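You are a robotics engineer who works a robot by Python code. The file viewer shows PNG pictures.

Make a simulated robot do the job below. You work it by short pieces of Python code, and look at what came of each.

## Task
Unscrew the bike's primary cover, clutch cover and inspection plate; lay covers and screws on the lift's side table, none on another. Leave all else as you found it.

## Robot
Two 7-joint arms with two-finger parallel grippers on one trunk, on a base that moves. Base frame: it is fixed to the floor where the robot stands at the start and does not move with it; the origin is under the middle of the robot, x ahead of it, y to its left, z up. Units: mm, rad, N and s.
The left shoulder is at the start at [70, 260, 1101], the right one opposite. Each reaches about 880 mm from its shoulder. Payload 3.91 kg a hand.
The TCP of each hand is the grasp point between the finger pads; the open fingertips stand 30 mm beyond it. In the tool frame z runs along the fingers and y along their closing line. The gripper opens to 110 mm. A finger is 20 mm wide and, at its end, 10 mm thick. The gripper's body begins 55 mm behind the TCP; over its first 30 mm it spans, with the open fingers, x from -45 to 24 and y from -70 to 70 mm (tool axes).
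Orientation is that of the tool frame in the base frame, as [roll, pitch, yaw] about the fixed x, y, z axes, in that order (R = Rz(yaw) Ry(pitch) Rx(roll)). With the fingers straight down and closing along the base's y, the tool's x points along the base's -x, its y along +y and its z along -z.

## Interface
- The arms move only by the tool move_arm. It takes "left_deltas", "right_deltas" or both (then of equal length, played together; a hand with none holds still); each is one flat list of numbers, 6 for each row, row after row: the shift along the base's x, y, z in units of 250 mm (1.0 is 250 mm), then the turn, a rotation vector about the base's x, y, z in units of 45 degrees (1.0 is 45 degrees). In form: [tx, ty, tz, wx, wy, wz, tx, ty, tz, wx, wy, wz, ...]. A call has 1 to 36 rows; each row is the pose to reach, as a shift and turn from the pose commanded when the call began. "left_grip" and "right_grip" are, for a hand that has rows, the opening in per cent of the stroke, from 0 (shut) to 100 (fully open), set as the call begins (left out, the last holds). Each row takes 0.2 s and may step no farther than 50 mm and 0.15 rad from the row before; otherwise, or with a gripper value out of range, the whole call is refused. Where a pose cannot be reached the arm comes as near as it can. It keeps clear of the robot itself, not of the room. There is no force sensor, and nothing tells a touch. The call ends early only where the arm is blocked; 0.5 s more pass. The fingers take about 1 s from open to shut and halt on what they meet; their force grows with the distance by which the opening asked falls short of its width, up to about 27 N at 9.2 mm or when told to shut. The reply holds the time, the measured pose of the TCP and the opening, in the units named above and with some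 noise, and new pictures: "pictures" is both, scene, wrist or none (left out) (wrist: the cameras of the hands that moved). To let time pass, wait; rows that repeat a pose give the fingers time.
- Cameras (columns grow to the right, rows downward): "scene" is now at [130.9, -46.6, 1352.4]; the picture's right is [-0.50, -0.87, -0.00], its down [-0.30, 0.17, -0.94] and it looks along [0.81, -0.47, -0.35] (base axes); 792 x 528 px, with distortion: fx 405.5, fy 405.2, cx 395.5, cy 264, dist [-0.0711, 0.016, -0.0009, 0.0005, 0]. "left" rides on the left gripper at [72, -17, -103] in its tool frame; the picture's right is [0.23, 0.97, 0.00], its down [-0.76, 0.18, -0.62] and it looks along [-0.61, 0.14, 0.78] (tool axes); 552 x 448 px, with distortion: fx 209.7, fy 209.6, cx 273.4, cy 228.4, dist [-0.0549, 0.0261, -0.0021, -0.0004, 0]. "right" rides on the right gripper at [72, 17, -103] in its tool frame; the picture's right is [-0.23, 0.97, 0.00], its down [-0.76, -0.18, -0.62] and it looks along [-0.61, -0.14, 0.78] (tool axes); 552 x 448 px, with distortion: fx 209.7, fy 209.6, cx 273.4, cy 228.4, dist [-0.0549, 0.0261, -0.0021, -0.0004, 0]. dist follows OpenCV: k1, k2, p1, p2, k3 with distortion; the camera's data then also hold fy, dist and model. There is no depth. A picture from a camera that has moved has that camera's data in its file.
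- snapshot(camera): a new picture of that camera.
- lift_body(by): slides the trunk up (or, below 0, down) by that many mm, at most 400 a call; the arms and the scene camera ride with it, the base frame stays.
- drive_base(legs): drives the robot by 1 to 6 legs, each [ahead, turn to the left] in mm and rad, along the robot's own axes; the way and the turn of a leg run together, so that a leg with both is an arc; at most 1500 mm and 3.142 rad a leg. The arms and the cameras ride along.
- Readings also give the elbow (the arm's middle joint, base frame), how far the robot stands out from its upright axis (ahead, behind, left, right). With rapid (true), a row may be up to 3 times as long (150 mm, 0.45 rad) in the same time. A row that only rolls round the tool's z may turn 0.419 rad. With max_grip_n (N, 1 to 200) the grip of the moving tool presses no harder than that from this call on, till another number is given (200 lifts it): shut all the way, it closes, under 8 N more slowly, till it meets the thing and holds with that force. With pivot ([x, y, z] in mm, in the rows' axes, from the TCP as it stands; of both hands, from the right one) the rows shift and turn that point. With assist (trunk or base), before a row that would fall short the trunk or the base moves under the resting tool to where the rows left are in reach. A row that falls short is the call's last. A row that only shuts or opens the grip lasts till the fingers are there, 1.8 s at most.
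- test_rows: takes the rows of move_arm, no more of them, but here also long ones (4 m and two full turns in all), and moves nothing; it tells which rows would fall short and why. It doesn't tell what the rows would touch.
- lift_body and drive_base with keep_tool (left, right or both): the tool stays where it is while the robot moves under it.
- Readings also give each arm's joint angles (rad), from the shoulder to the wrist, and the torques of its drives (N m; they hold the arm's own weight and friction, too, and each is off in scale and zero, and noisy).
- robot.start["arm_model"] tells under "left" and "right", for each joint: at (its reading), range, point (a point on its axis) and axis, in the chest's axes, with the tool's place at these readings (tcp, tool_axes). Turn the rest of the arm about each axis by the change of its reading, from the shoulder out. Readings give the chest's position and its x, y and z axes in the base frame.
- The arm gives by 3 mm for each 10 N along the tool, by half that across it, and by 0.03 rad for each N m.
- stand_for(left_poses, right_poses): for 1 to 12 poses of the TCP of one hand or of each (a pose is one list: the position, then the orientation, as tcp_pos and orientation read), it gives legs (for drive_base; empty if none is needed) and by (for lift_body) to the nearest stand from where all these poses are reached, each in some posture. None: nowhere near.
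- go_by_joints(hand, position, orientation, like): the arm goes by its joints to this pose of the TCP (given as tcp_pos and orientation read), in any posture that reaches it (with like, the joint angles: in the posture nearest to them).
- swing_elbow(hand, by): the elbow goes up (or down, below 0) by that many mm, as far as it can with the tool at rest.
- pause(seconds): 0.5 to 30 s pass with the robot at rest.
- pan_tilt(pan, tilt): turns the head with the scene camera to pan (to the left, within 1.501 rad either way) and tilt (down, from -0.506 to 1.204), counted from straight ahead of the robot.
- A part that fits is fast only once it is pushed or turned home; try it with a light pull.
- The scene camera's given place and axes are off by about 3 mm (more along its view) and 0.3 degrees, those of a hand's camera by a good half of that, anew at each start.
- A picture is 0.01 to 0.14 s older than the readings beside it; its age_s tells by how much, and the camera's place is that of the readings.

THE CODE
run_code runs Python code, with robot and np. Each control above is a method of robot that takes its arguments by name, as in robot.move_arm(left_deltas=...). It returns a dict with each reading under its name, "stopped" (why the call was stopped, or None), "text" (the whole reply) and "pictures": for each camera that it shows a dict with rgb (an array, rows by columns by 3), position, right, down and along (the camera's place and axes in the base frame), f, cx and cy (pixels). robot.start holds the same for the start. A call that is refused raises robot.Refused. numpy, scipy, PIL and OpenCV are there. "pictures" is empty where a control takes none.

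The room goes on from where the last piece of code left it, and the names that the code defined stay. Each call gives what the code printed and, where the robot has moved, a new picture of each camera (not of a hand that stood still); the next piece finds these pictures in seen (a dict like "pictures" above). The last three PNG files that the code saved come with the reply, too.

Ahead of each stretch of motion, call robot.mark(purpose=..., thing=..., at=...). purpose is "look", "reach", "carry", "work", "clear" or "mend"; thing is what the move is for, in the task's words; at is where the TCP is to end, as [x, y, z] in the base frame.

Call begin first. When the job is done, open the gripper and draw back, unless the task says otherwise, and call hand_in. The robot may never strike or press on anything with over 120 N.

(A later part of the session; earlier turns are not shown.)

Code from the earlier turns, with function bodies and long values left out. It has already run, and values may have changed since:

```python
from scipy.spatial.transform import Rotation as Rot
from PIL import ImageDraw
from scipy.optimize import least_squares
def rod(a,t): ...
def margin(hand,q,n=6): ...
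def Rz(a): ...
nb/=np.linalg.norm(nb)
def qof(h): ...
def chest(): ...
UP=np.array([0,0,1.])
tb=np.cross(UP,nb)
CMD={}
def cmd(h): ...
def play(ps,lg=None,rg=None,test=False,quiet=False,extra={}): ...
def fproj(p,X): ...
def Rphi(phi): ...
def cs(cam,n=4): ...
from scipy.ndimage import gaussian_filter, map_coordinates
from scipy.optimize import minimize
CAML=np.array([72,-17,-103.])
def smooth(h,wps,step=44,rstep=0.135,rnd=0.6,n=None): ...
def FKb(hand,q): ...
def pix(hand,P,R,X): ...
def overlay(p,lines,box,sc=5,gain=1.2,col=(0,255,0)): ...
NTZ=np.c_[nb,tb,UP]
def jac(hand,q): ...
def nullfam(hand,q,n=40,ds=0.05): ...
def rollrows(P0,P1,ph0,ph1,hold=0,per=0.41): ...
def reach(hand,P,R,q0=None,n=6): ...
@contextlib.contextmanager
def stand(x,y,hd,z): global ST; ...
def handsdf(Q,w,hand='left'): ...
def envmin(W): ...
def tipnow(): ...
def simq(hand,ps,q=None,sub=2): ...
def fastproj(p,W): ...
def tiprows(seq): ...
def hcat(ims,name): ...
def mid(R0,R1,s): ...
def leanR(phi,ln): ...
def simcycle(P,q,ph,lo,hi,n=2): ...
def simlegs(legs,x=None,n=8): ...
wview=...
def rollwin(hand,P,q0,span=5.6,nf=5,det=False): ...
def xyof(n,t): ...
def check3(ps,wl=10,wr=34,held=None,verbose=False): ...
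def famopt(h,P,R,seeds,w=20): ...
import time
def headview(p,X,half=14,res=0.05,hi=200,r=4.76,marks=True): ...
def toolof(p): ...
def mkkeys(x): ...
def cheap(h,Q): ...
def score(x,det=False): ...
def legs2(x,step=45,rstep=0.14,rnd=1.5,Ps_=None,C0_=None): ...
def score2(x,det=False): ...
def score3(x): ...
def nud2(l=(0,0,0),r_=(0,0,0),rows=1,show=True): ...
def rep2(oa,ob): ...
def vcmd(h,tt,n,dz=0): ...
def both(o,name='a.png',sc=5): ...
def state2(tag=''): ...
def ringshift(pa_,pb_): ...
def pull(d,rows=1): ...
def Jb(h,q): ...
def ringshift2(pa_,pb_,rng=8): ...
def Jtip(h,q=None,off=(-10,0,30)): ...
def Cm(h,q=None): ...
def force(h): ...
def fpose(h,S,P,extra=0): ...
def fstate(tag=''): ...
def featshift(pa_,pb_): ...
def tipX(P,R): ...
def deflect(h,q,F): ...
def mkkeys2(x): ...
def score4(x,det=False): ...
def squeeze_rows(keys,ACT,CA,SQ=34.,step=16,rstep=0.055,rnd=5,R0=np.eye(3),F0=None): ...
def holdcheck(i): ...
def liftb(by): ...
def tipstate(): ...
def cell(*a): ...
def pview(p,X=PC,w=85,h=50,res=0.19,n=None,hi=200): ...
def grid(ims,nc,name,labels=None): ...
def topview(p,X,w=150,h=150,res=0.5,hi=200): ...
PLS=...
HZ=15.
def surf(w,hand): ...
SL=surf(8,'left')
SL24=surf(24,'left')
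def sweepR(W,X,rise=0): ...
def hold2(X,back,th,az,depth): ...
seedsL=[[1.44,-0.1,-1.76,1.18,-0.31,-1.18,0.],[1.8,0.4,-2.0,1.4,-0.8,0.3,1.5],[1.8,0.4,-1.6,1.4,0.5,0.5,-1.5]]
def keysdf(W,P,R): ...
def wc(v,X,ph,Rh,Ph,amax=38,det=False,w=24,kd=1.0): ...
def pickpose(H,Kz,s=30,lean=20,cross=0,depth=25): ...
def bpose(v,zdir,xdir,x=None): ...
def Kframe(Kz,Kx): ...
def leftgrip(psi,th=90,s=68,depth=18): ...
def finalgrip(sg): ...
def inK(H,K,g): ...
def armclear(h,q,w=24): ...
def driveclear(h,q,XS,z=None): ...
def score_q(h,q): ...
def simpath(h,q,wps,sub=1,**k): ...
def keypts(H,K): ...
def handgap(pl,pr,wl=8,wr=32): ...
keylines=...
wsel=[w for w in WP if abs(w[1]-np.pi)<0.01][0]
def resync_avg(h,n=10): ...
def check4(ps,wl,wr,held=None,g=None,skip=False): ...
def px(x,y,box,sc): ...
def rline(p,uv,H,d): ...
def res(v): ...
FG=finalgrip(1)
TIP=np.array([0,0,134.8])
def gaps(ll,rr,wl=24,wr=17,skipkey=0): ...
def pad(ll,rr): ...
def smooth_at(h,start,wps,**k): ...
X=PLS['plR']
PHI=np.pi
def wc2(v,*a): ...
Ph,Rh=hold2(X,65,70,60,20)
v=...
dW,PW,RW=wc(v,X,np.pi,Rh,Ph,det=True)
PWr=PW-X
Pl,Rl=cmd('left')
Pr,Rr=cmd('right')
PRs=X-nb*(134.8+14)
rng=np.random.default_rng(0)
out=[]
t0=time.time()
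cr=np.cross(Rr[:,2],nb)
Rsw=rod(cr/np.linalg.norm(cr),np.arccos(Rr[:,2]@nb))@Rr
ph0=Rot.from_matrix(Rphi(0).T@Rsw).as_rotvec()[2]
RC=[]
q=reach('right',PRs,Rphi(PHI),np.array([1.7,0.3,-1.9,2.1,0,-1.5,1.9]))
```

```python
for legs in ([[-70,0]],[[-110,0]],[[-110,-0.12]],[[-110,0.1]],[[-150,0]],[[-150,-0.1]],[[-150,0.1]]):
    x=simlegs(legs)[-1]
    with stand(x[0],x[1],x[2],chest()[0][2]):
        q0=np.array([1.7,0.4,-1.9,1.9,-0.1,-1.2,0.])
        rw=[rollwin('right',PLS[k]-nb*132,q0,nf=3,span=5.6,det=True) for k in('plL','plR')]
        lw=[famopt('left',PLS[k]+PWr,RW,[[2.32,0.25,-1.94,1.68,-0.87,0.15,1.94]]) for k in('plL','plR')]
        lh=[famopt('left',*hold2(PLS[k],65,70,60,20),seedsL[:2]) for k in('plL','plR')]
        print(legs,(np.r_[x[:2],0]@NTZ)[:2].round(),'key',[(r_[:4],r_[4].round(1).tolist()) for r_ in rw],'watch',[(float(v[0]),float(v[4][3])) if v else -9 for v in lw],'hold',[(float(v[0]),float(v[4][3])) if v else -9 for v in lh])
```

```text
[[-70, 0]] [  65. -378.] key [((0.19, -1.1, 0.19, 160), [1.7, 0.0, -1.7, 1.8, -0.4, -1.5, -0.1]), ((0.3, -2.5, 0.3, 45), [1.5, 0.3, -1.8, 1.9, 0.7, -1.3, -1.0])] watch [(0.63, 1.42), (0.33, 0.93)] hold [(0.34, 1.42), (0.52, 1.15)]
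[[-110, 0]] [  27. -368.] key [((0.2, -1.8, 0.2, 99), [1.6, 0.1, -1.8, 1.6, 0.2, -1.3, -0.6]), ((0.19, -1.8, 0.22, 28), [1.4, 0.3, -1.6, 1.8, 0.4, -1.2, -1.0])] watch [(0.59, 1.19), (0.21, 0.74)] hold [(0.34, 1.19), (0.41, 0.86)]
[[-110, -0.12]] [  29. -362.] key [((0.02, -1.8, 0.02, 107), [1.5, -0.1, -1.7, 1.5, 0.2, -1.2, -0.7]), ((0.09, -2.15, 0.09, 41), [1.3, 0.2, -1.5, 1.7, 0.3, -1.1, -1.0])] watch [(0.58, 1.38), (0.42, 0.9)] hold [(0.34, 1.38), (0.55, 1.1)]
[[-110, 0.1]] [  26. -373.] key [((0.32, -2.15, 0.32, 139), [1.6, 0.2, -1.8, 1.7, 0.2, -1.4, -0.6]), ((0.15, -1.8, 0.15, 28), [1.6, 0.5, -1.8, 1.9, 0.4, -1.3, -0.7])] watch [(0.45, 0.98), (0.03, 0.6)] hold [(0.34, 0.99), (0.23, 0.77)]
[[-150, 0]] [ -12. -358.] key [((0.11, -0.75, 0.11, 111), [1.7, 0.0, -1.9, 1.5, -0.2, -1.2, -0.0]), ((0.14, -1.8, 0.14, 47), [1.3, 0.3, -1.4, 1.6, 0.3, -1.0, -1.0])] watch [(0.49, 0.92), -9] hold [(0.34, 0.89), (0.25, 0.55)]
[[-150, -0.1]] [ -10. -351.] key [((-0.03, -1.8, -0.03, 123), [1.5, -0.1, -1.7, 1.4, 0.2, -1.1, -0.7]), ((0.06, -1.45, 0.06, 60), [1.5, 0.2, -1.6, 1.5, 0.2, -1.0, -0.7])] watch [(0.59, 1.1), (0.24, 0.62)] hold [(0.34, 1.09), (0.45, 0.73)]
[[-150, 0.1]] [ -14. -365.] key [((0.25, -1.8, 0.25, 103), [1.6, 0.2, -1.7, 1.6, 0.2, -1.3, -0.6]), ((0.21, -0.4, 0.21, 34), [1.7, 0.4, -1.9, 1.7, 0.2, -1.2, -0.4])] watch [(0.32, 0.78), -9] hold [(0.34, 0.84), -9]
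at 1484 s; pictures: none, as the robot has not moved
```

```python
def cycsim(P,q,ph,lo,hi,n=3):
    seq=[ph]+[lo,hi]*n; ps=[]
    for a,b in zip(seq[:-1],seq[1:]): ps+=rollrows(P,P,a,b,per=0.25)
    Q=simq('right',ps,q,sub=1); E=np.array([FKb('right',x)[2][3] for x in Q])
    return round(float(min(margin('right',x,7) for x in Q)),2),int(E[:,2].min()),int(np.ptp(E[:,2])),round(float(Q[:,5].min()),2),round(float(np.ptp(Q[:,4])),2),Q[-1]
t0=time.time(); R_=[]
for n_,t_,hd_ in [(133,-396,-0.157),(65,-378,-0.157),(26,-373,-0.057),(90,-300,-0.2),(50,-300,-0.15),(50,-300,-0.3),(90,-250,-0.3),(50,-250,-0.25),(120,-250,-0.4),(90,-200,-0.4)]:
    with stand(*xyof(n_,t_),hd_,chest()[0][2]):
        o_=[]
        for k in('plR','plL'):
            P_=PLS[k]-nb*132; q=reach('right',P_,Rphi(np.pi),np.array([1.7,0.3,-1.9,2.0,0,-1.4,1.9])); b=None
            if q is None: o_.append(None); continue
            for f in nullfam('right',q,n=12,ds=0.2)[::3]:
                for lo in(-2.0,-1.4):
                    s=cycsim(P_,f,np.pi,lo,lo+5.5,n=2)
                    if b is None or s[0]>b[0][0]: b=(s[:5],lo,f.round(1).tolist())
            o_.append(b)
        lw=[famopt('left',PLS[k]+PWr,RW,[[2.32,0.25,-1.94,1.68,-0.87,0.15,1.94]]) for k in('plR',)]
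        print((n_,t_,hd_),o_,[float(v[0]) if v else -9 for v in lw])
print(time.time()-t0)
```

```text
(133, -396, -0.157) [((0.23, 988, 143, -1.6, 1.25), -2.0, [1.8, 0.3, -2.0, 2.2, 0.0, -1.6, 1.9]), ((0.28, 990, 139, -1.73, 1.68), -1.4, [1.8, -0.0, -2.0, 2.0, 0.5, -1.7, 1.5])] [0.44]
(65, -378, -0.157) [((0.37, 822, 397, -1.33, 1.56), -2.0, [1.0, 0.2, -1.1, 1.9, 0.8, -1.1, 0.2]), ((0.19, 972, 164, -1.47, 2.51), -2.0, [1.4, -0.0, -1.8, 1.7, 1.2, -1.4, 0.6])] [0.32]
(26, -373, -0.057) [((0.34, 788, 411, -1.29, 1.1), -1.4, [0.9, 0.2, -1.0, 1.9, 0.7, -1.1, 0.3]), ((0.31, 938, 242, -1.42, 2.28), -2.0, [1.3, 0.1, -1.6, 1.7, 1.1, -1.3, 0.5])] [0.03]
(90, -300, -0.2) [((0.05, 778, 456, -1.25, 0.27), -1.4, [0.9, 0.3, -0.9, 2.0, 0.4, -1.1, 0.5]), ((0.23, 996, 183, -1.43, 2.47), -1.4, [1.6, 0.2, -2.0, 1.9, 0.9, -1.4, 1.1])] [0.14]
(50, -300, -0.15) [((0.09, 779, 439, -1.18, 0.19), -1.4, [0.9, 0.3, -0.8, 1.9, 0.3, -1.0, 0.5]), ((0.37, 827, 364, -1.35, 1.72), -2.0, [1.0, 0.1, -1.2, 1.8, 0.9, -1.1, 0.1])] [-9]
(50, -300, -0.3) [((0.1, 788, 436, -1.08, 0.16), -1.4, [0.9, 0.1, -0.8, 1.8, 0.2, -0.9, 0.5]), ((0.09, 810, 416, -1.23, 1.25), -2.0, [0.9, -0.2, -0.9, 1.7, 0.6, -0.9, 0.1])] [0.26]
(90, -250, -0.3) [((0.23, 787, 389, -1.06, 0.51), -1.4, [0.9, 0.3, -0.8, 1.9, 0.0, -1.0, 0.7]), ((0.24, 801, 449, -1.27, 1.25), -2.0, [0.9, 0.0, -1.0, 1.9, 0.6, -1.1, 0.2])] [0.11]
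(50, -250, -0.25) [((0.18, 794, 391, -1.01, 0.41), -1.4, [0.9, 0.3, -0.8, 1.8, 0.0, -0.9, 0.7]), ((0.13, 801, 449, -1.2, 0.97), -2.0, [0.9, -0.0, -0.9, 1.8, 0.5, -1.0, 0.2])] [-9]
(120, -250, -0.4) [((0.23, 783, 401, -1.06, 0.58), -1.4, [0.9, 0.2, -0.8, 1.9, -0.0, -1.0, 0.7]), ((0.17, 797, 458, -1.28, 1.25), -2.0, [0.9, -0.1, -1.1, 1.9, 0.6, -1.1, 0.2])] [0.34]
(90, -200, -0.4) [((0.31, 803, 346, -0.86, 0.67), -1.4, [0.9, 0.2, -0.7, 1.8, -0.2, -0.8, 0.8]), ((0.07, 782, 459, -1.13, 0.31), -1.4, [0.8, -0.0, -0.8, 1.8, 0.2, -1.0, 0.4])] [0.08]
44.62070274353027
at 1484 s; pictures: none, as the robot has not moved
```

```python
X=PLS['plL']; PW=X+PWr; PRs=X-nb*(134.8+14); rng=np.random.default_rng(0); out=[]; t0=time.time()
r0=smooth('right',[(PRs,Rphi(PHI))])
while time.time()-t0<25:
    vl=(Pl-Rl[:,2]*40+PW)/2+NTZ@rng.uniform([-50,-10,0],[20,120,90]); f=rng.uniform(0.2,0.9); dl=rng.integers(3,7); l0=smooth('left',[(Pl-Rl[:,2]*36,Rl),(vl,mid(Rl,RW,f)),(PW,RW)],rnd=0.7)
    ll=[(Pl,Rl)]*2+smooth('left',[(Pl-Rl[:,2]*36,Rl),(vl,mid(Rl,RW,f)),(PW,RW)],rnd=0.7,n=len(l0)+int(rng.integers(0,10))); rr=[(Pr,Rr)]*dl+r0; ll,rr=pad(ll,rr)
    g=gaps(ll,rr,skipkey=4); out.append((g.min(),g.min(0).round(),len(ll),ll,rr))
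out.sort(key=lambda x:-min(x[0],14)+0.3*x[2]); print(len(out)); good=[]
for x in out[:6]:
    print(x[1],x[2]); m,g_=check4({'left':x[3],'right':x[4]},24,17,'right',FG); good.append((min(m[3],g_[0],g_[1]),x))
```

```text
565
[20. 15. 49. 20.] 20
rows 20 {'arms': 6.0, 'envL': 48.0, 'envR': 94.0, 'forearms': 28.0, 'furn': 196.0, 'mgL': 0.27, 'mgR': -0.07} qL [ 2.    0.36 -1.49  1.68 -1.2   0.01  1.62] qR [ 1.72 -0.01 -1.91  2.03  0.31 -1.76  1.63]
   hand-hand, arm-arm, key-hand, key-env [13. 50.  8.  7.] at [ 5 16  0 19]
[20. 13. 49. 20.] 20
rows 20 {'arms': 4.0, 'envL': 48.0, 'envR': 94.0, 'forearms': 28.0, 'furn': 196.0, 'mgL': 0.27, 'mgR': -0.07} qL [ 2.    0.36 -1.5   1.68 -1.2   0.01  1.62] qR [ 1.72 -0.01 -1.91  2.03  0.31 -1.76  1.63]
   hand-hand, arm-arm, key-hand, key-env [18. 51.  8.  7.] at [ 6 17  0 19]
[17. 13. 44. 20.] 20
rows 20 {'arms': 4.0, 'envL': 42.0, 'envR': 94.0, 'forearms': 28.0, 'furn': 196.0, 'mgL': 0.27, 'mgR': -0.07} qL [ 2.    0.36 -1.49  1.68 -1.2   0.01  1.62] qR [ 1.72 -0.01 -1.91  2.03  0.31 -1.76  1.63]
   hand-hand, arm-arm, key-hand, key-env [17. 51.  8.  7.] at [15 17  0 19]
[21. 12. 16. 20.] 21
rows 21 {'arms': 11.0, 'envL': 14.0, 'envR': 94.0, 'forearms': 28.0, 'furn': 196.0, 'mgL': 0.27, 'mgR': -0.07} qL [ 2.    0.36 -1.49  1.68 -1.2   0.01  1.62] qR [ 1.72 -0.01 -1.91  2.03  0.31 -1.76  1.63]
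   hand-hand, arm-arm, key-hand, key-env [21. 56.  8.  7.] at [16 18  0 20]
[17. 11. 49. 20.] 20
rows 20 {'arms': 4.0, 'envL': 48.0, 'envR': 94.0, 'forearms': 28.0, 'furn': 196.0, 'mgL': 0.26, 'mgR': -0.07} qL [ 2.    0.36 -1.48  1.68 -1.21  0.01  1.62] qR [ 1.72 -0.01 -1.91  2.03  0.31 -1.76  1.63]
   hand-hand, arm-arm, key-hand, key-env [14. 51.  8.  7.] at [13 16  0 19]
[14. 11. 49. 20.] 20
rows 20 {'arms': 4.0, 'envL': 48.0, 'envR': 94.0, 'forearms': 28.0, 'furn': 196.0, 'mgL': 0.27, 'mgR': -0.07} qL [ 2.    0.36 -1.49  1.68 -1.2   0.01  1.62] qR [ 1.72 -0.01 -1.91  2.03  0.31 -1.76  1.63]
   hand-hand, arm-arm, key-hand, key-env [13. 51.  8.  7.] at [13 16  0 19]
at 1484 s; pictures: none, as the robot has not moved
```

```python
print(np.round(check3.Q['right'][4:],2))
rng=np.random.default_rng(1); RR=[]; t0=time.time()
while time.time()-t0<20:
    f=rng.uniform(0.35,0.75); dv=rng.uniform([-10,-30,-30],[35,60,30]); Rv=Rot.from_rotvec(rng.normal(0,0.2,3)).as_matrix()@mid(Rr,Rphi(PHI),f)
    rr=smooth('right',[(Pr+(PRs-Pr)*f+NTZ@dv,Rv),(PRs,Rphi(PHI))],rnd=2.0); Q=simq('right',rr); kc=min(envmin((P+R@TIP)[None])[0] for P,R in rr[:-2])
    RR.append((min(margin('right',q,7) for q in Q),np.abs(np.diff(Q,axis=0)).max(),kc,len(rr),Q[-1],rr))
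RR=[x for x in RR if x[2]>11 and abs(x[4][4])<0.6]; RR.sort(key=lambda x:x[1]-min(x[0],0.22)+0.01*x[3])
for x in RR[:5]: print(round(x[0],2),round(x[1],2),round(x[2]),x[3],x[4].round(2))
```

```text
[[ 2.15  0.74 -1.92  2.24 -0.56 -0.38  0.68]
 [ 2.12  0.72 -1.9   2.26 -0.52 -0.46  0.77]
 [ 2.08  0.7  -1.89  2.27 -0.49 -0.55  0.86]
 [ 2.04  0.67 -1.89  2.29 -0.45 -0.65  0.95]
 [ 2.01  0.63 -1.88  2.29 -0.42 -0.75  1.05]
 [ 1.97  0.58 -1.87  2.3  -0.39 -0.86  1.15]
 [ 1.93  0.53 -1.86  2.3  -0.37 -0.97  1.25]
 [ 1.91  0.47 -1.86  2.29 -0.36 -1.09  1.36]
 [ 1.89  0.4  -1.86  2.28 -0.38 -1.19  1.52]
 [ 1.9   0.29 -1.83  2.26 -0.66 -1.29  1.93]
 [ 1.43  0.64 -1.73  2.58  1.02 -1.76  0.39]
 [ 1.76  0.24 -1.92  2.2   0.21 -1.49  1.29]
 [ 1.77  0.17 -1.94  2.17  0.23 -1.57  1.42]
 [ 1.76  0.11 -1.94  2.12  0.26 -1.64  1.5 ]
 [ 1.74  0.05 -1.93  2.08  0.29 -1.7   1.57]
 [ 1.72 -0.01 -1.91  2.03  0.31 -1.76  1.63]]
0.25 0.11 14 17 [ 1.59  0.03 -1.69  2.03 -0.11 -1.75  1.8 ]
0.26 0.12 15 17 [ 1.62  0.03 -1.74  2.03 -0.02 -1.75  1.76]
0.25 0.13 13 17 [ 1.49  0.03 -1.54  2.03 -0.39 -1.76  1.91]
0.25 0.15 18 18 [ 1.59  0.03 -1.7   2.03 -0.09 -1.75  1.79]
0.25 0.17 13 19 [ 1.65  0.02 -1.8   2.03  0.09 -1.75  1.72]
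at 1484 s; pictures: none, as the robot has not moved
```

```python
def smin(h,q): return np.linalg.svd(jac(h,q)*np.r_[1e-3*np.ones(3),np.ones(3)][:,None],compute_uv=False)[-1]
r0=RR[1][5]; Q=simq('right',r0); print([round(smin('right',q),3) for q in Q])
q=Q[-1]
for k in('plL','plT','plB','plR'):
    P_=PLS[k]-nb*132; q=simq('right',[(P_,Rphi(np.pi))],q,sub=12)[-1]; print(k,q.round(2))
    for lo in(-2.0,-1.4):
        seq=[np.pi]+[lo,lo+5.5]*2+[lo]; ps=[]
        for a,b in zip(seq[:-1],seq[1:]): ps+=rollrows(P_,P_,a,b,per=0.2)
        Qc=simq('right',ps,q,sub=1); print('  ',lo,'smin',round(min(smin('right',x) for x in Qc),3),'step',np.abs(np.diff(Qc[:,:6],axis=0)).max().round(2),'mg',round(min(margin('right',x,7) for x in Qc),2),Qc.min(0).round(2),Qc.max(0).round(2))
rng=np.random.default_rng(0); out=[]; t0=time.time()
while time.time()-t0<20:
    vl=(Pl-Rl[:,2]*40+PW)/2+NTZ@rng.uniform([-50,-10,0],[20,120,90]); f=rng.uniform(0.2,0.9); dl=rng.integers(3,7); wp=[(Pl-Rl[:,2]*36,Rl),(vl,mid(Rl,RW,f)),(PW,RW)]
    ll=[(Pl,Rl)]*2+smooth('left',wp,rnd=0.7,n=len(smooth('left',wp))+int(rng.integers(0,12))); rr=[(Pr,Rr)]*dl+r0; ll,rr=pad(ll,rr)
    g=gaps(ll,rr,skipkey=4); out.append((g.min(),g.min(0).round(),len(ll),ll,rr))
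out.sort(key=lambda x:-min(x[0],17)+0.3*x[2]); print(len(out))
for x in out[:4]: print(x[1],x[2]); m,g_=check4({'left':x[3],'right':x[4]},24,17,'right',FG)
```

```text
[np.float64(0.181), np.float64(0.177), np.float64(0.171), np.float64(0.162), np.float64(0.151), np.float64(0.138), np.float64(0.122), np.float64(0.103), np.float64(0.08), np.float64(0.056), np.float64(0.032), np.float64(0.022), np.float64(0.041), np.float64(0.067), np.float64(0.094), np.float64(0.12), np.float64(0.146)]
plL [ 1.62  0.03 -1.74  1.98 -0.02 -1.7   1.76]
   -2.0 smin 0.073 step 0.06 mg -0.02 [ 1.18 -0.15 -1.78  1.89 -1.49 -1.83 -2.75] [ 1.64  0.03 -1.03  1.98  0.07 -1.7   2.1 ]
   -1.4 smin 0.076 step 0.06 mg 0.11 [ 1.23 -0.11 -1.87  1.91 -1.35 -1.8  -2.2 ] [ 1.69  0.03 -1.1   1.98  0.26 -1.7   2.6 ]
plT [ 1.63  0.2  -1.7   2.09 -0.01 -1.64  1.71]
   -2.0 smin 0.064 step 0.05 mg 0.05 [ 1.21  0.04 -1.74  2.05 -1.27 -1.71 -2.95] [ 1.65  0.2  -1.    2.09  0.06 -1.64  2.05]
   -1.4 smin 0.067 step 0.05 mg 0.31 [ 1.26  0.07 -1.83  2.06 -1.14 -1.69 -2.39] [ 1.7   0.2  -1.07  2.09  0.22 -1.64  2.58]
plB [ 1.7   0.16 -1.88  2.08 -0.05 -1.65  1.93]
   -2.0 smin 0.065 step 0.05 mg 0.15 [ 1.26  0.07 -1.92  2.03 -1.32 -1.73 -2.72] [ 1.72  0.17 -1.17  2.08  0.03 -1.65  2.27]
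   -1.4 smin 0.068 step 0.05 mg 0.2 [ 1.31  0.1  -2.01  2.04 -1.19 -1.71 -2.16] [ 1.77  0.17 -1.24  2.08  0.19 -1.65  2.8 ]
plR [ 1.76  0.32 -1.9   2.16 -0.06 -1.56  1.95]
   -2.0 smin 0.046 step 0.05 mg 0.23 [ 1.34  0.25 -1.95  2.14 -1.19 -1.6  -2.78] [ 1.79  0.34 -1.19  2.16  0.01 -1.56  2.29]
   -1.4 smin 0.048 step 0.05 mg 0.17 [ 1.38  0.28 -2.03  2.14 -1.08 -1.59 -2.21] [ 1.83  0.34 -1.26  2.16  0.16 -1.56  2.83]
417
[20. 20. 48. 20.] 21
rows 21 {'arms': -2.0, 'envL': 46.0, 'envR': 95.0, 'forearms': 28.0, 'furn': 222.0, 'mgL': 0.27, 'mgR': 0.26} qL [ 2.    0.36 -1.5   1.68 -1.19  0.01  1.62] qR [ 1.62  0.03 -1.74  2.03 -0.02 -1.75  1.76]
   hand-hand, arm-arm, key-hand, key-env [12. 47.  8.  7.] at [17 16  0 20]
[21. 18. 49. 20.] 21
rows 21 {'arms': 2.0, 'envL': 45.0, 'envR': 95.0, 'forearms': 28.0, 'furn': 222.0, 'mgL': 0.27, 'mgR': 0.26} qL [ 2.    0.36 -1.49  1.68 -1.2   0.01  1.62] qR [ 1.62  0.03 -1.74  2.03 -0.02 -1.75  1.76]
   hand-hand, arm-arm, key-hand, key-env [16. 50.  8.  7.] at [18 18  0 20]
[20. 18. 49. 20.] 21
rows 21 {'arms': 2.0, 'envL': 48.0, 'envR': 95.0, 'forearms': 28.0, 'furn': 222.0, 'mgL': 0.26, 'mgR': 0.26} qL [ 2.    0.36 -1.49  1.68 -1.2   0.01  1.62] qR [ 1.62  0.03 -1.74  2.03 -0.02 -1.75  1.76]
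   hand-hand, arm-arm, key-hand, key-env [15. 50.  8.  7.] at [ 6 18  0 20]
[18. 20. 49. 20.] 21
rows 21 {'arms': -5.0, 'envL': 48.0, 'envR': 95.0, 'forearms': 28.0, 'furn': 222.0, 'mgL': 0.27, 'mgR': 0.26} qL [ 2.    0.36 -1.49  1.68 -1.2   0.01  1.62] qR [ 1.62  0.03 -1.74  2.03 -0.02 -1.75  1.76]
   hand-hand, arm-arm, key-hand, key-env [ 7. 46.  8.  7.] at [16 16  0 20]
at 1484 s; pictures: none, as the robot has not moved
```

```python
ps={'left':out[1][3],'right':out[1][4]}; r=play(ps,test=True)
if 'every row' in r['text']:
    NAME='inspection plate screw (front)'; XK=X.copy()
    robot.mark(purpose='reach',thing=NAME+' with the key',at=[float(v) for v in X-nb*132])
    play(ps,lg=24); W0=cs('left',20); V0=cs('right',12); Pt,Rt=toolof(V0); u,v=fproj(W0,X)[0]; print(u,v,((Pt+Rt@TIP-X)@NTZ).round(1))
    hcat([headview(W0,X,half=12,res=0.035,hi=170,r=4.4),overlay(W0,keylines(Pt,Rt,FG),(432,0,552,120),6,gain=1.4)],'a.png')
```

```text
every row is in reach
left t 1489.6 pos [ 768.8 -439.6 1056. ] err [ 1.6  0.8 -0.1] rot err [ 0.     0.001 -0.003] w 24.3 q [ 2.    0.36 -1.49  1.67 -1.2   0.01  1.61]
right t 1489.6 pos [ 713.  -367.9 1012.5] err [ 0.8 -0.5  0.3] rot err [ 0.002  0.003 -0.004] w 15.9 q [ 1.57  0.03 -1.67  2.03 -0.13 -1.76  1.8 ]
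489.6204328823753 33.661416753405376 [-15.2  -0.4   1.1]
at 1490 s; pictures: scene, right, left, a.png
```

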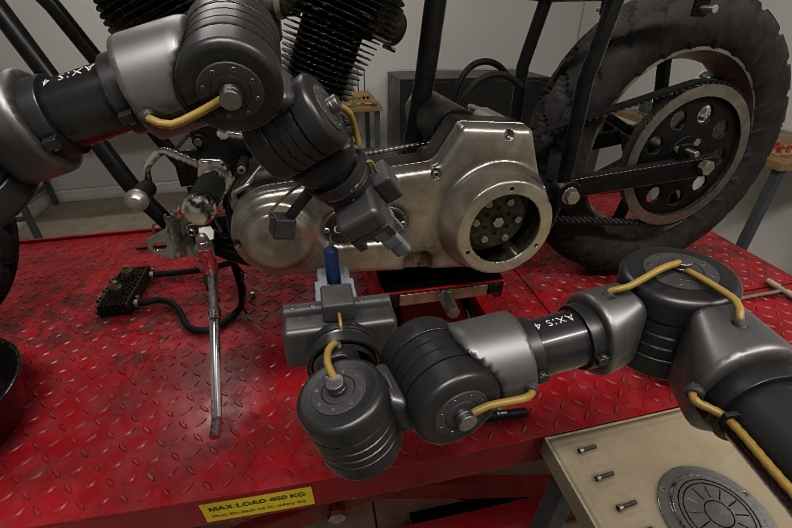

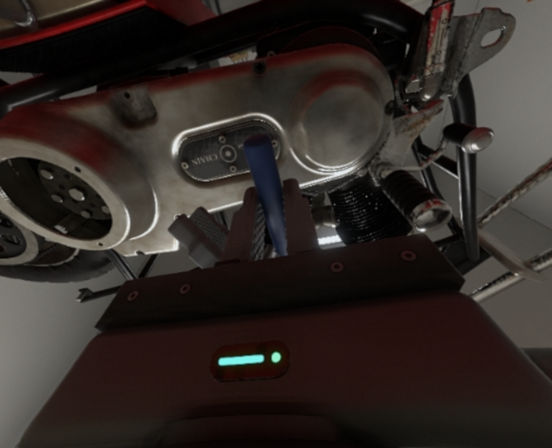

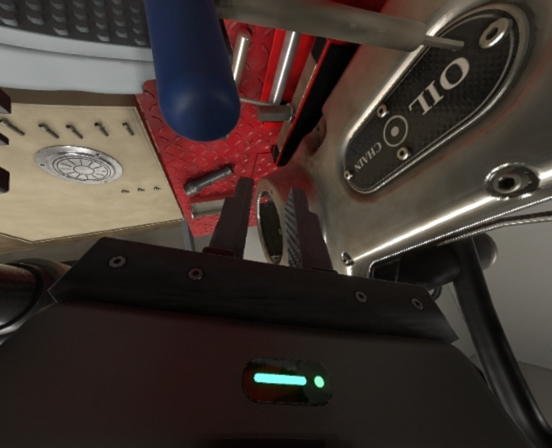

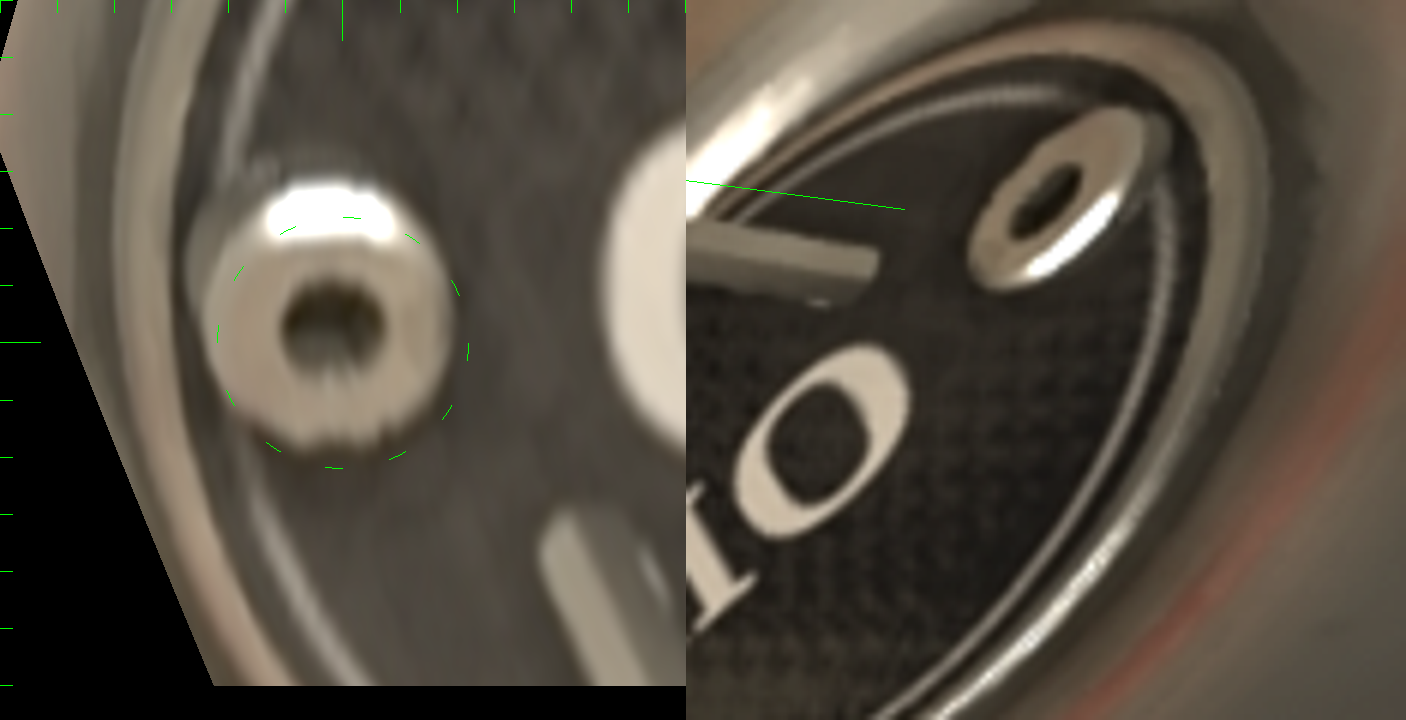

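```python
def keywire2(H,K,C):
    L=[]; d=K[:,2]
    for r_,s0,s1 in((4,9,91.5),(1.6,91.5,120)):
        n_=np.cross(d,H+d*s1-C); n_/=np.linalg.norm(n_); L+=[[H+d*s0+n_*r_*s,H+d*s1+n_*r_*s] for s in(1,-1)]
    a=np.linspace(0,2*np.pi,25); L.append(list(H+d*91.5+4*(np.cos(a)[:,None]*K[:,0]+np.sin(a)[:,None]*K[:,1])))
    a=np.arange(7)*np.pi/3; L.append(list(H+d*120+1.732*(np.sin(a)[:,None]*K[:,0]+np.cos(a)[:,None]*K[:,1])))
    n_=np.cross(K[:,0],H-C); n_/=np.linalg.norm(n_); L+=[[H+K[:,0]*43+n_*8.3*s,H-K[:,0]*43+n_*8.3*s] for s in(1,-1)]
    return L
Hn=Pt+Rt@np.array([-0.5,0,14.8]); Kn=Rt@Rot.from_rotvec([0.033,0,0]).as_matrix()
overlay(W0,keywire2(Hn,Kn,np.array(W0['position'])),(130,0,520,150),5,gain=1.5).save('a.png')
overlay(W0,[],(400,10,480,70),16,gain=1.7).save('b.png')
```

```text
at 1490 s; pictures: a.png, b.png
```

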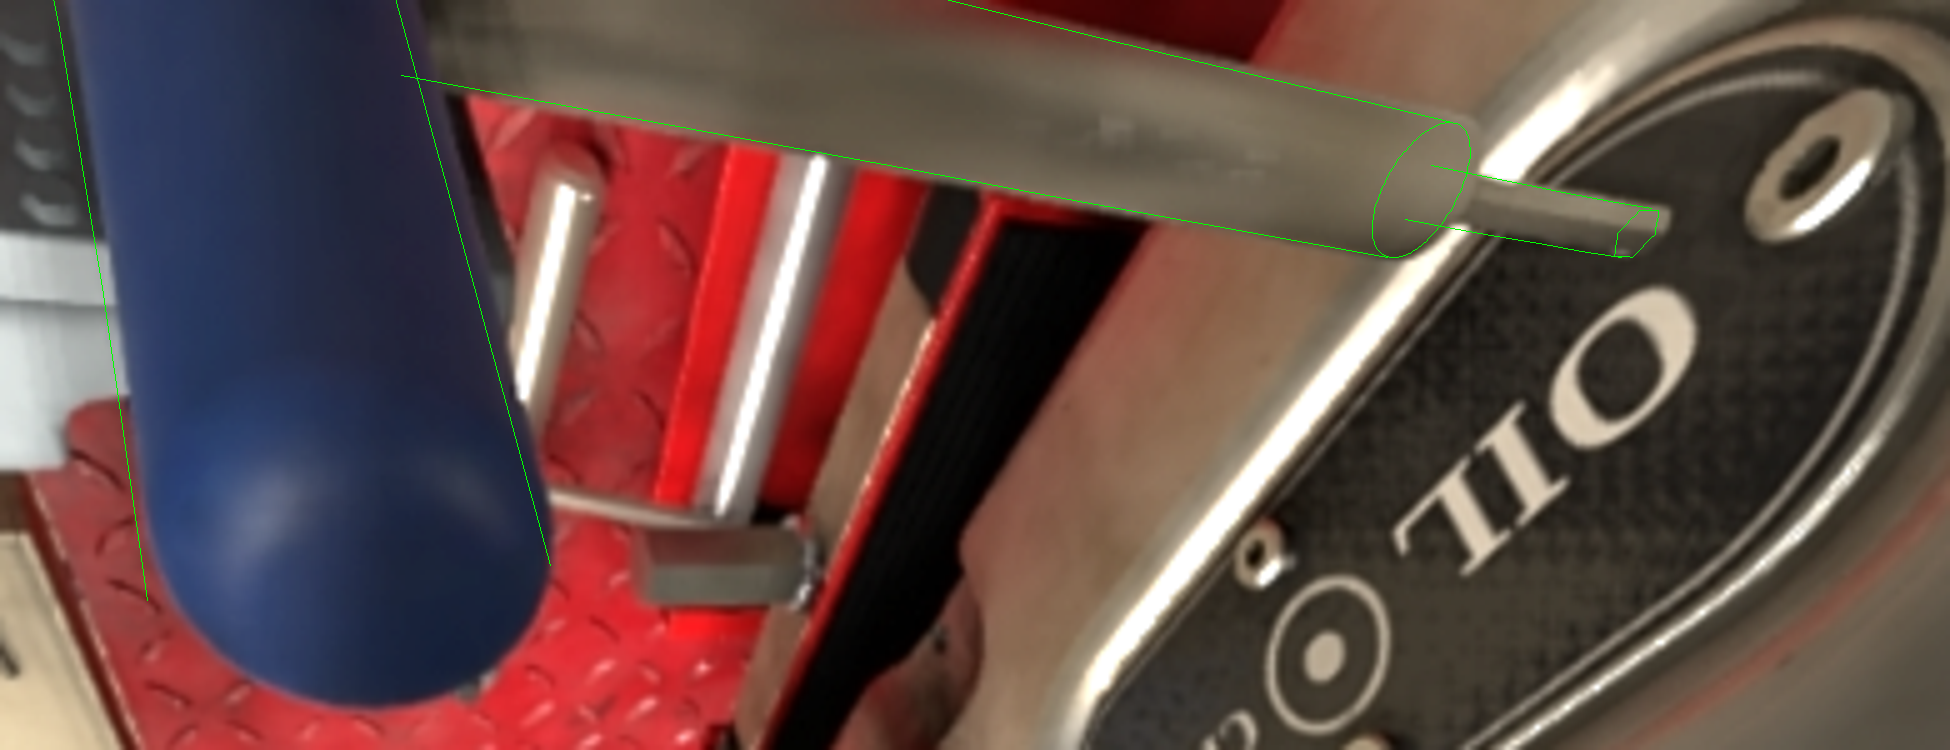

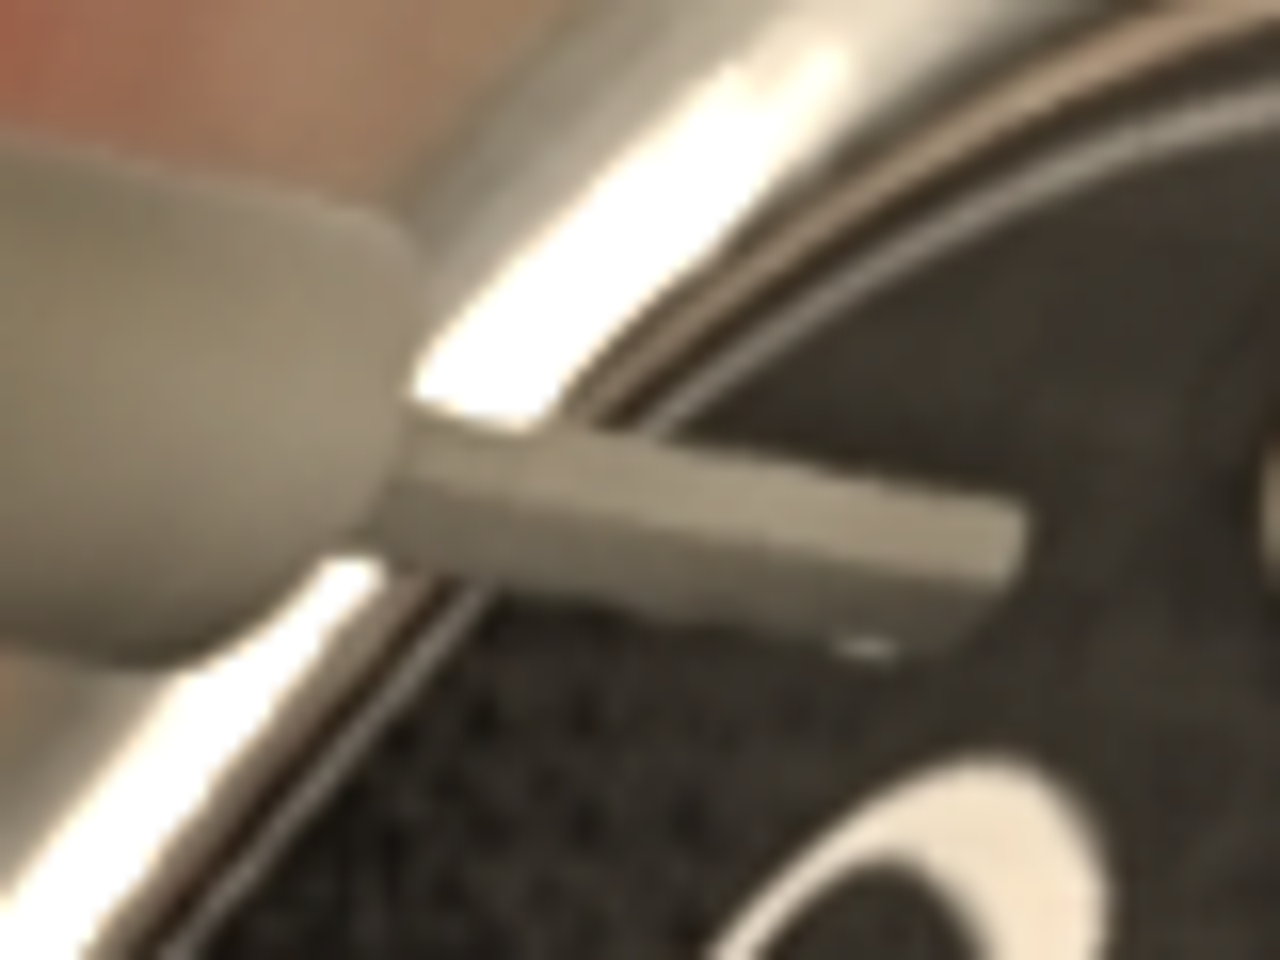

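```python
def hexpts(T,K,r=1.732): a=np.arange(7)*np.pi/3; return T+r*(np.sin(a)[:,None]*K[:,0]+np.cos(a)[:,None]*K[:,1])
def same2(ref,p): q=dict(ref); q['rgb']=p['rgb']; return q
b=(400,10); obsC=[px(1026,507,b,16),px(1008,589,b,16),px(935,653,b,16)]
Hn=Pt+Rt@np.array([-0.5,0,15.3])
def res(v):
    K=Rt@Rot.from_rotvec(v[:3]).as_matrix(); T=Hn+K[:,2]*120; return (fastproj(W0,hexpts(T,K)[[0,5,4]])-obsC).ravel()
s_=least_squares(res,[0.033,0,0]); print(s_.x.round(4),s_.fun.round(2)); K_=Rt@Rot.from_rotvec(s_.x).as_matrix(); T0=Hn+K_[:,2]*120
HB=np.array([-0.5,0,15.3]); TIP=Rt.T@(T0-Pt); print('TIP',TIP.round(2),'tip',((T0-X)@NTZ).round(2))
XV=X+tb*0.35+UP*0.58; Tc=tipnow(); EO=T0-Tc; print('seen - commanded',(EO@NTZ).round(2))
def sview(p,half=6.5,res=0.02,hi=175,T=None):
    I=wview(p,XV,half=half,res=res,n=XV@nb,hi=hi); d=ImageDraw.Draw(I); c=half/res
    for k in range(-int(half),int(half)+1): d.line([(c+k/res,0),(c+k/res,10 if k else 30)],fill=(0,255,0)); d.line([(0,c+k/res),(10 if k else 30,c+k/res)],fill=(0,255,0))
    for a in np.arange(6)*np.pi/3: x,y=c-1.732*np.cos(a)/res,c-1.732*np.sin(a)/res; d.ellipse([x-2,y-2,x+2,y+2],fill=(0,255,0))
    return I
WREF=W0; WH=[sview(W0)]
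def wlk(n=14,k=3):
    p=same2(WREF,cs('left',n)); Pq,Rq=toolof(cs('right',8)); print('kin',((Pq+Rq@TIP-XV)@NTZ).round(2),'cmd',((tipnow()-XV)@NTZ).round(2)); WH.append(sview(p)); hcat(WH[-k:],'a.png'); return p
R1=leanR(PHI,(0,0))@Rt.T@cmd('right')[1]; R1=leanR(PHI,(0,0)); T1=XV-nb*3-EO; P0,R0=cmd('right')
rows=[(Tc+(T1-Tc)@NTZ*np.array([a,b_,b_])@NTZ.T-mid(R0,R1,b_)@TIP,mid(R0,R1,b_)) for a,b_ in((0.35,0.7),(0.8,1),(1,1))]
print(gaps([cmd('left')]*3,rows).min(0))
play({'right':rows},quiet=True); W1=wlk()
```

```text
[ 0.029 -0.004  0.081] [ 0.08 -0.04  0.01 -0.15 -0.1   0.2 ]
TIP [ -0.82  -3.51 135.25] tip [-14.8   -3.9    1.91]
seen - commanded [-1.25 -0.38  1.09]
[15.2   30.133 53.852  7.807]
kin [-3.09  0.27 -0.73] cmd [-1.75  0.38 -1.09]
at 1491 s; pictures: scene, right, a.png
```

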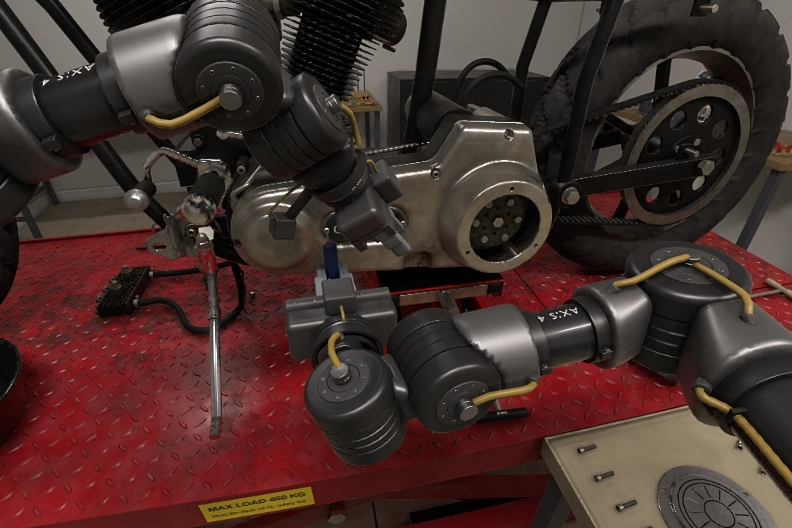

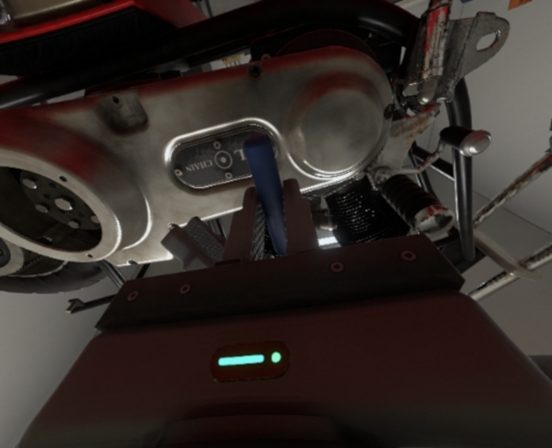

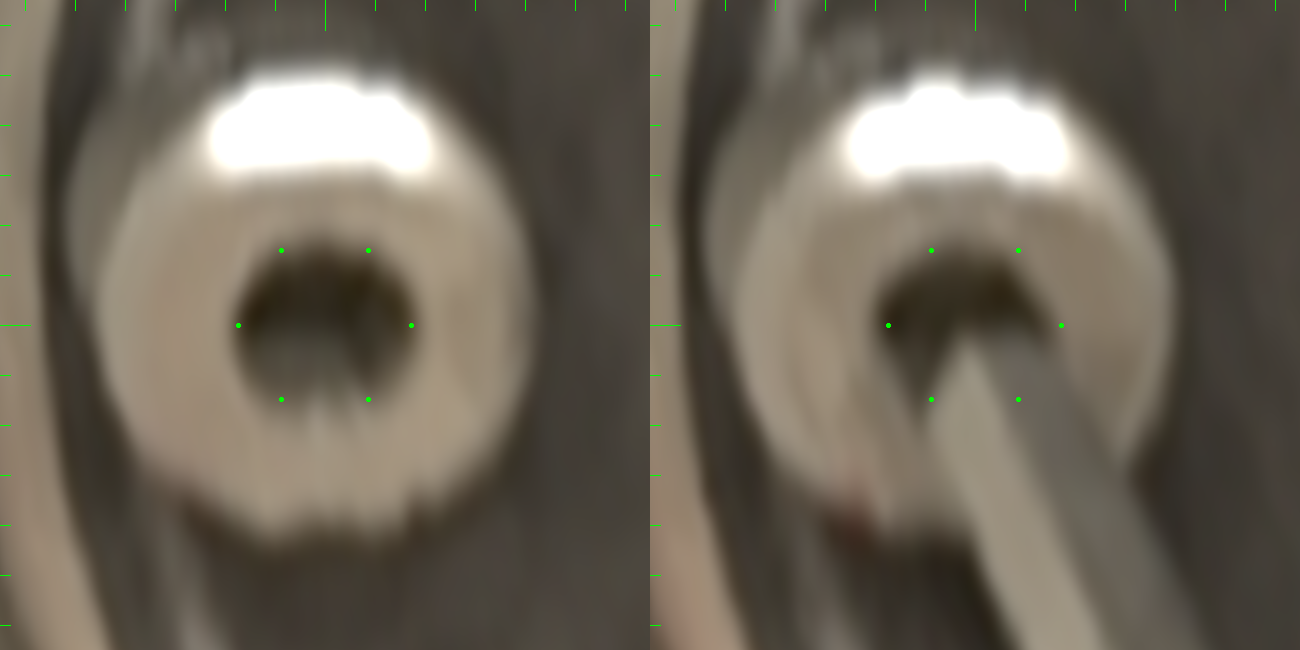

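```python
robot.mark(purpose='work',thing='seat the key in the '+NAME,at=[float(v) for v in XK-nb*132])
tiprows([([1.6,0.25,0],0),([3.3,0.25,0],0)]); W2=wlk()
```

```text
kin [ 0.07  2.46 -0.46] cmd [ 1.55  0.63 -1.09]
at 1491 s; pictures: scene, right, a.png
```

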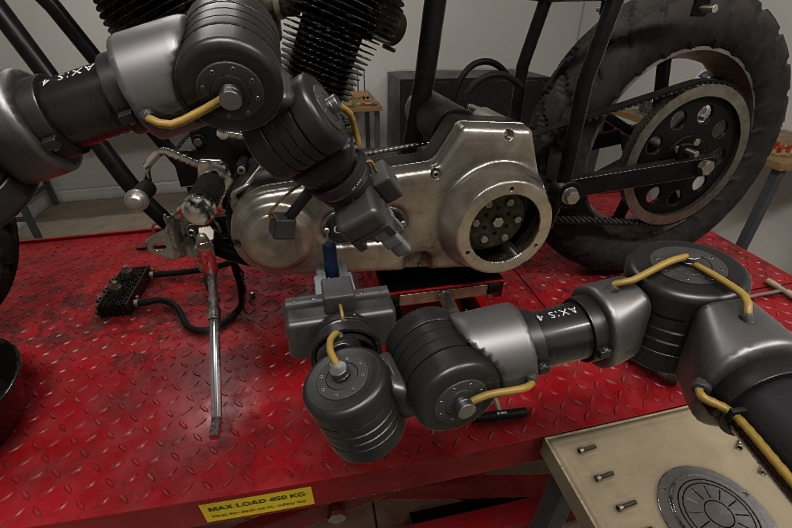

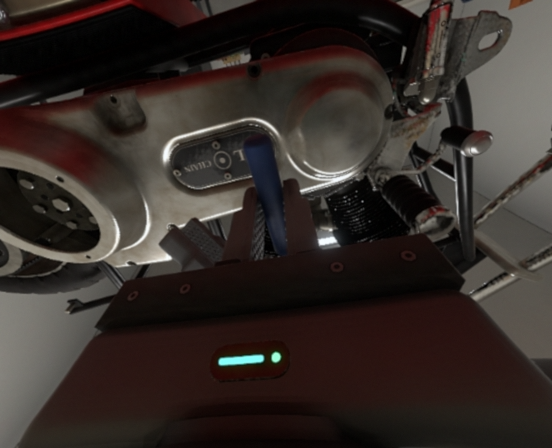

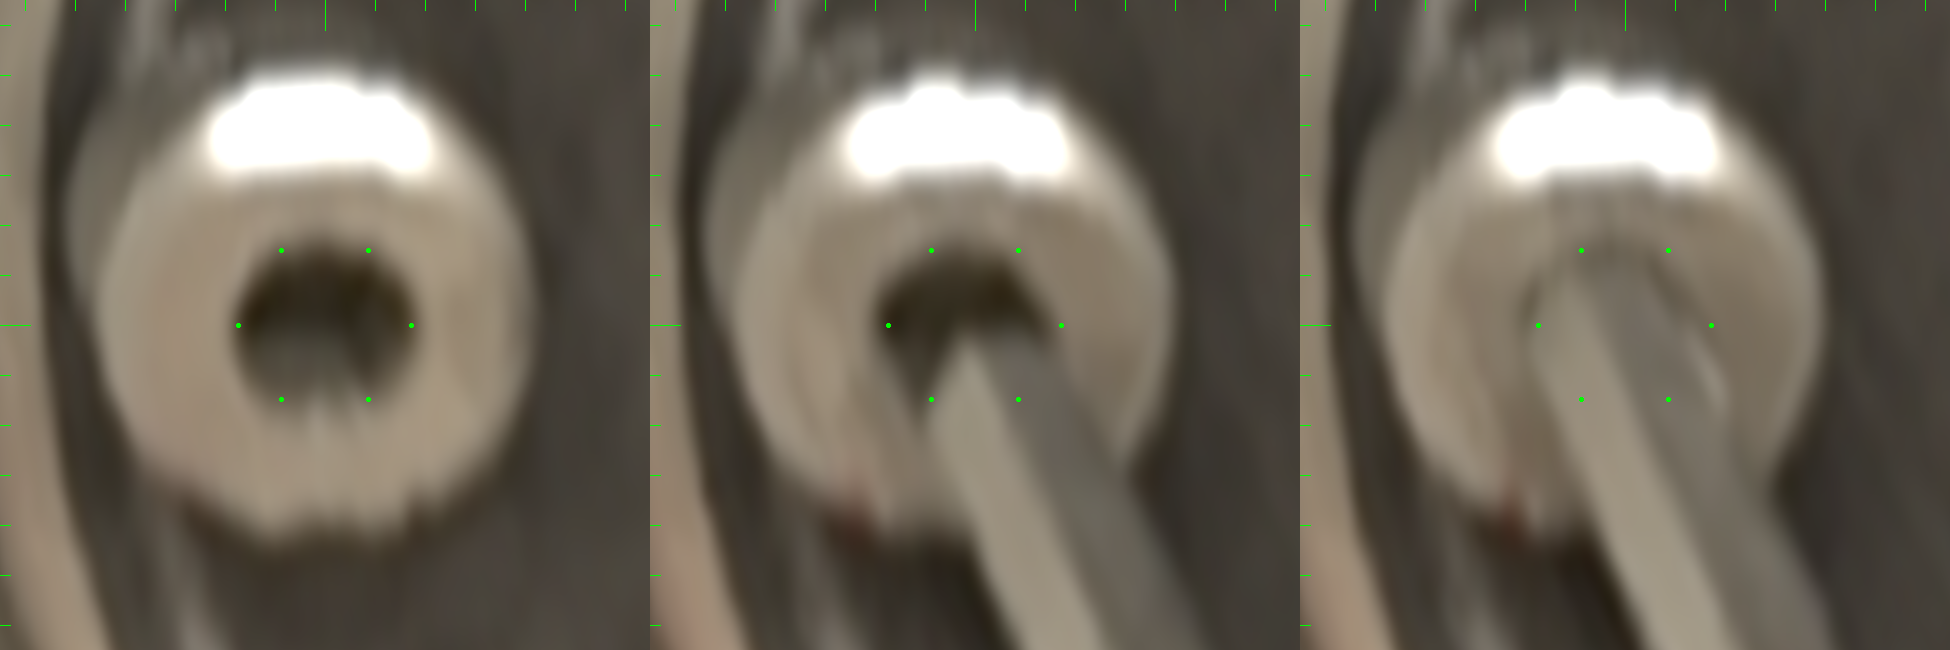

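```python
def handle_n(p,X=None):
    """n of the handle's axis (relative) from its two outlines in the watching camera"""
    X=XV if X is None else X; im=np.asarray(p['rgb'],np.float32); bl_=(im[...,2]-0.5*(im[...,0]+im[...,1]))/(im.sum(-1)+40); o=[]
    for dz in(8,16,24,32):
        ns=np.arange(-145,-95,0.1); W=X+ns[:,None]*nb+UP*dz; uv=fastproj(p,W); s=map_coordinates(bl_,[uv[:,1],uv[:,0]],order=1); th=0.5*np.percentile(s,85); i=np.where(s>th)[0]
        if len(i)>50: o.append([ns[i[0]],ns[i[-1]]])
    return np.median(o,0).round(2)
print(handle_n(W1),handle_n(W2))
tiprows([([1.8,0,0],0),([3.6,0,0],0)]); W3_=wlk(k=2); print(handle_n(W3_))
hcat([overlay(p,[],(400,5,520,70),8,gain=1.5) for p in(W2,W3_)],'b.png')
```

```text
[-130.85 -113.15] [-128.4  -110.05]
kin [ 0.17  2.48 -0.54] cmd [ 5.15  0.63 -1.09]
[-126.95 -108.15]
at 1492 s; pictures: scene, a.png, b.png
```

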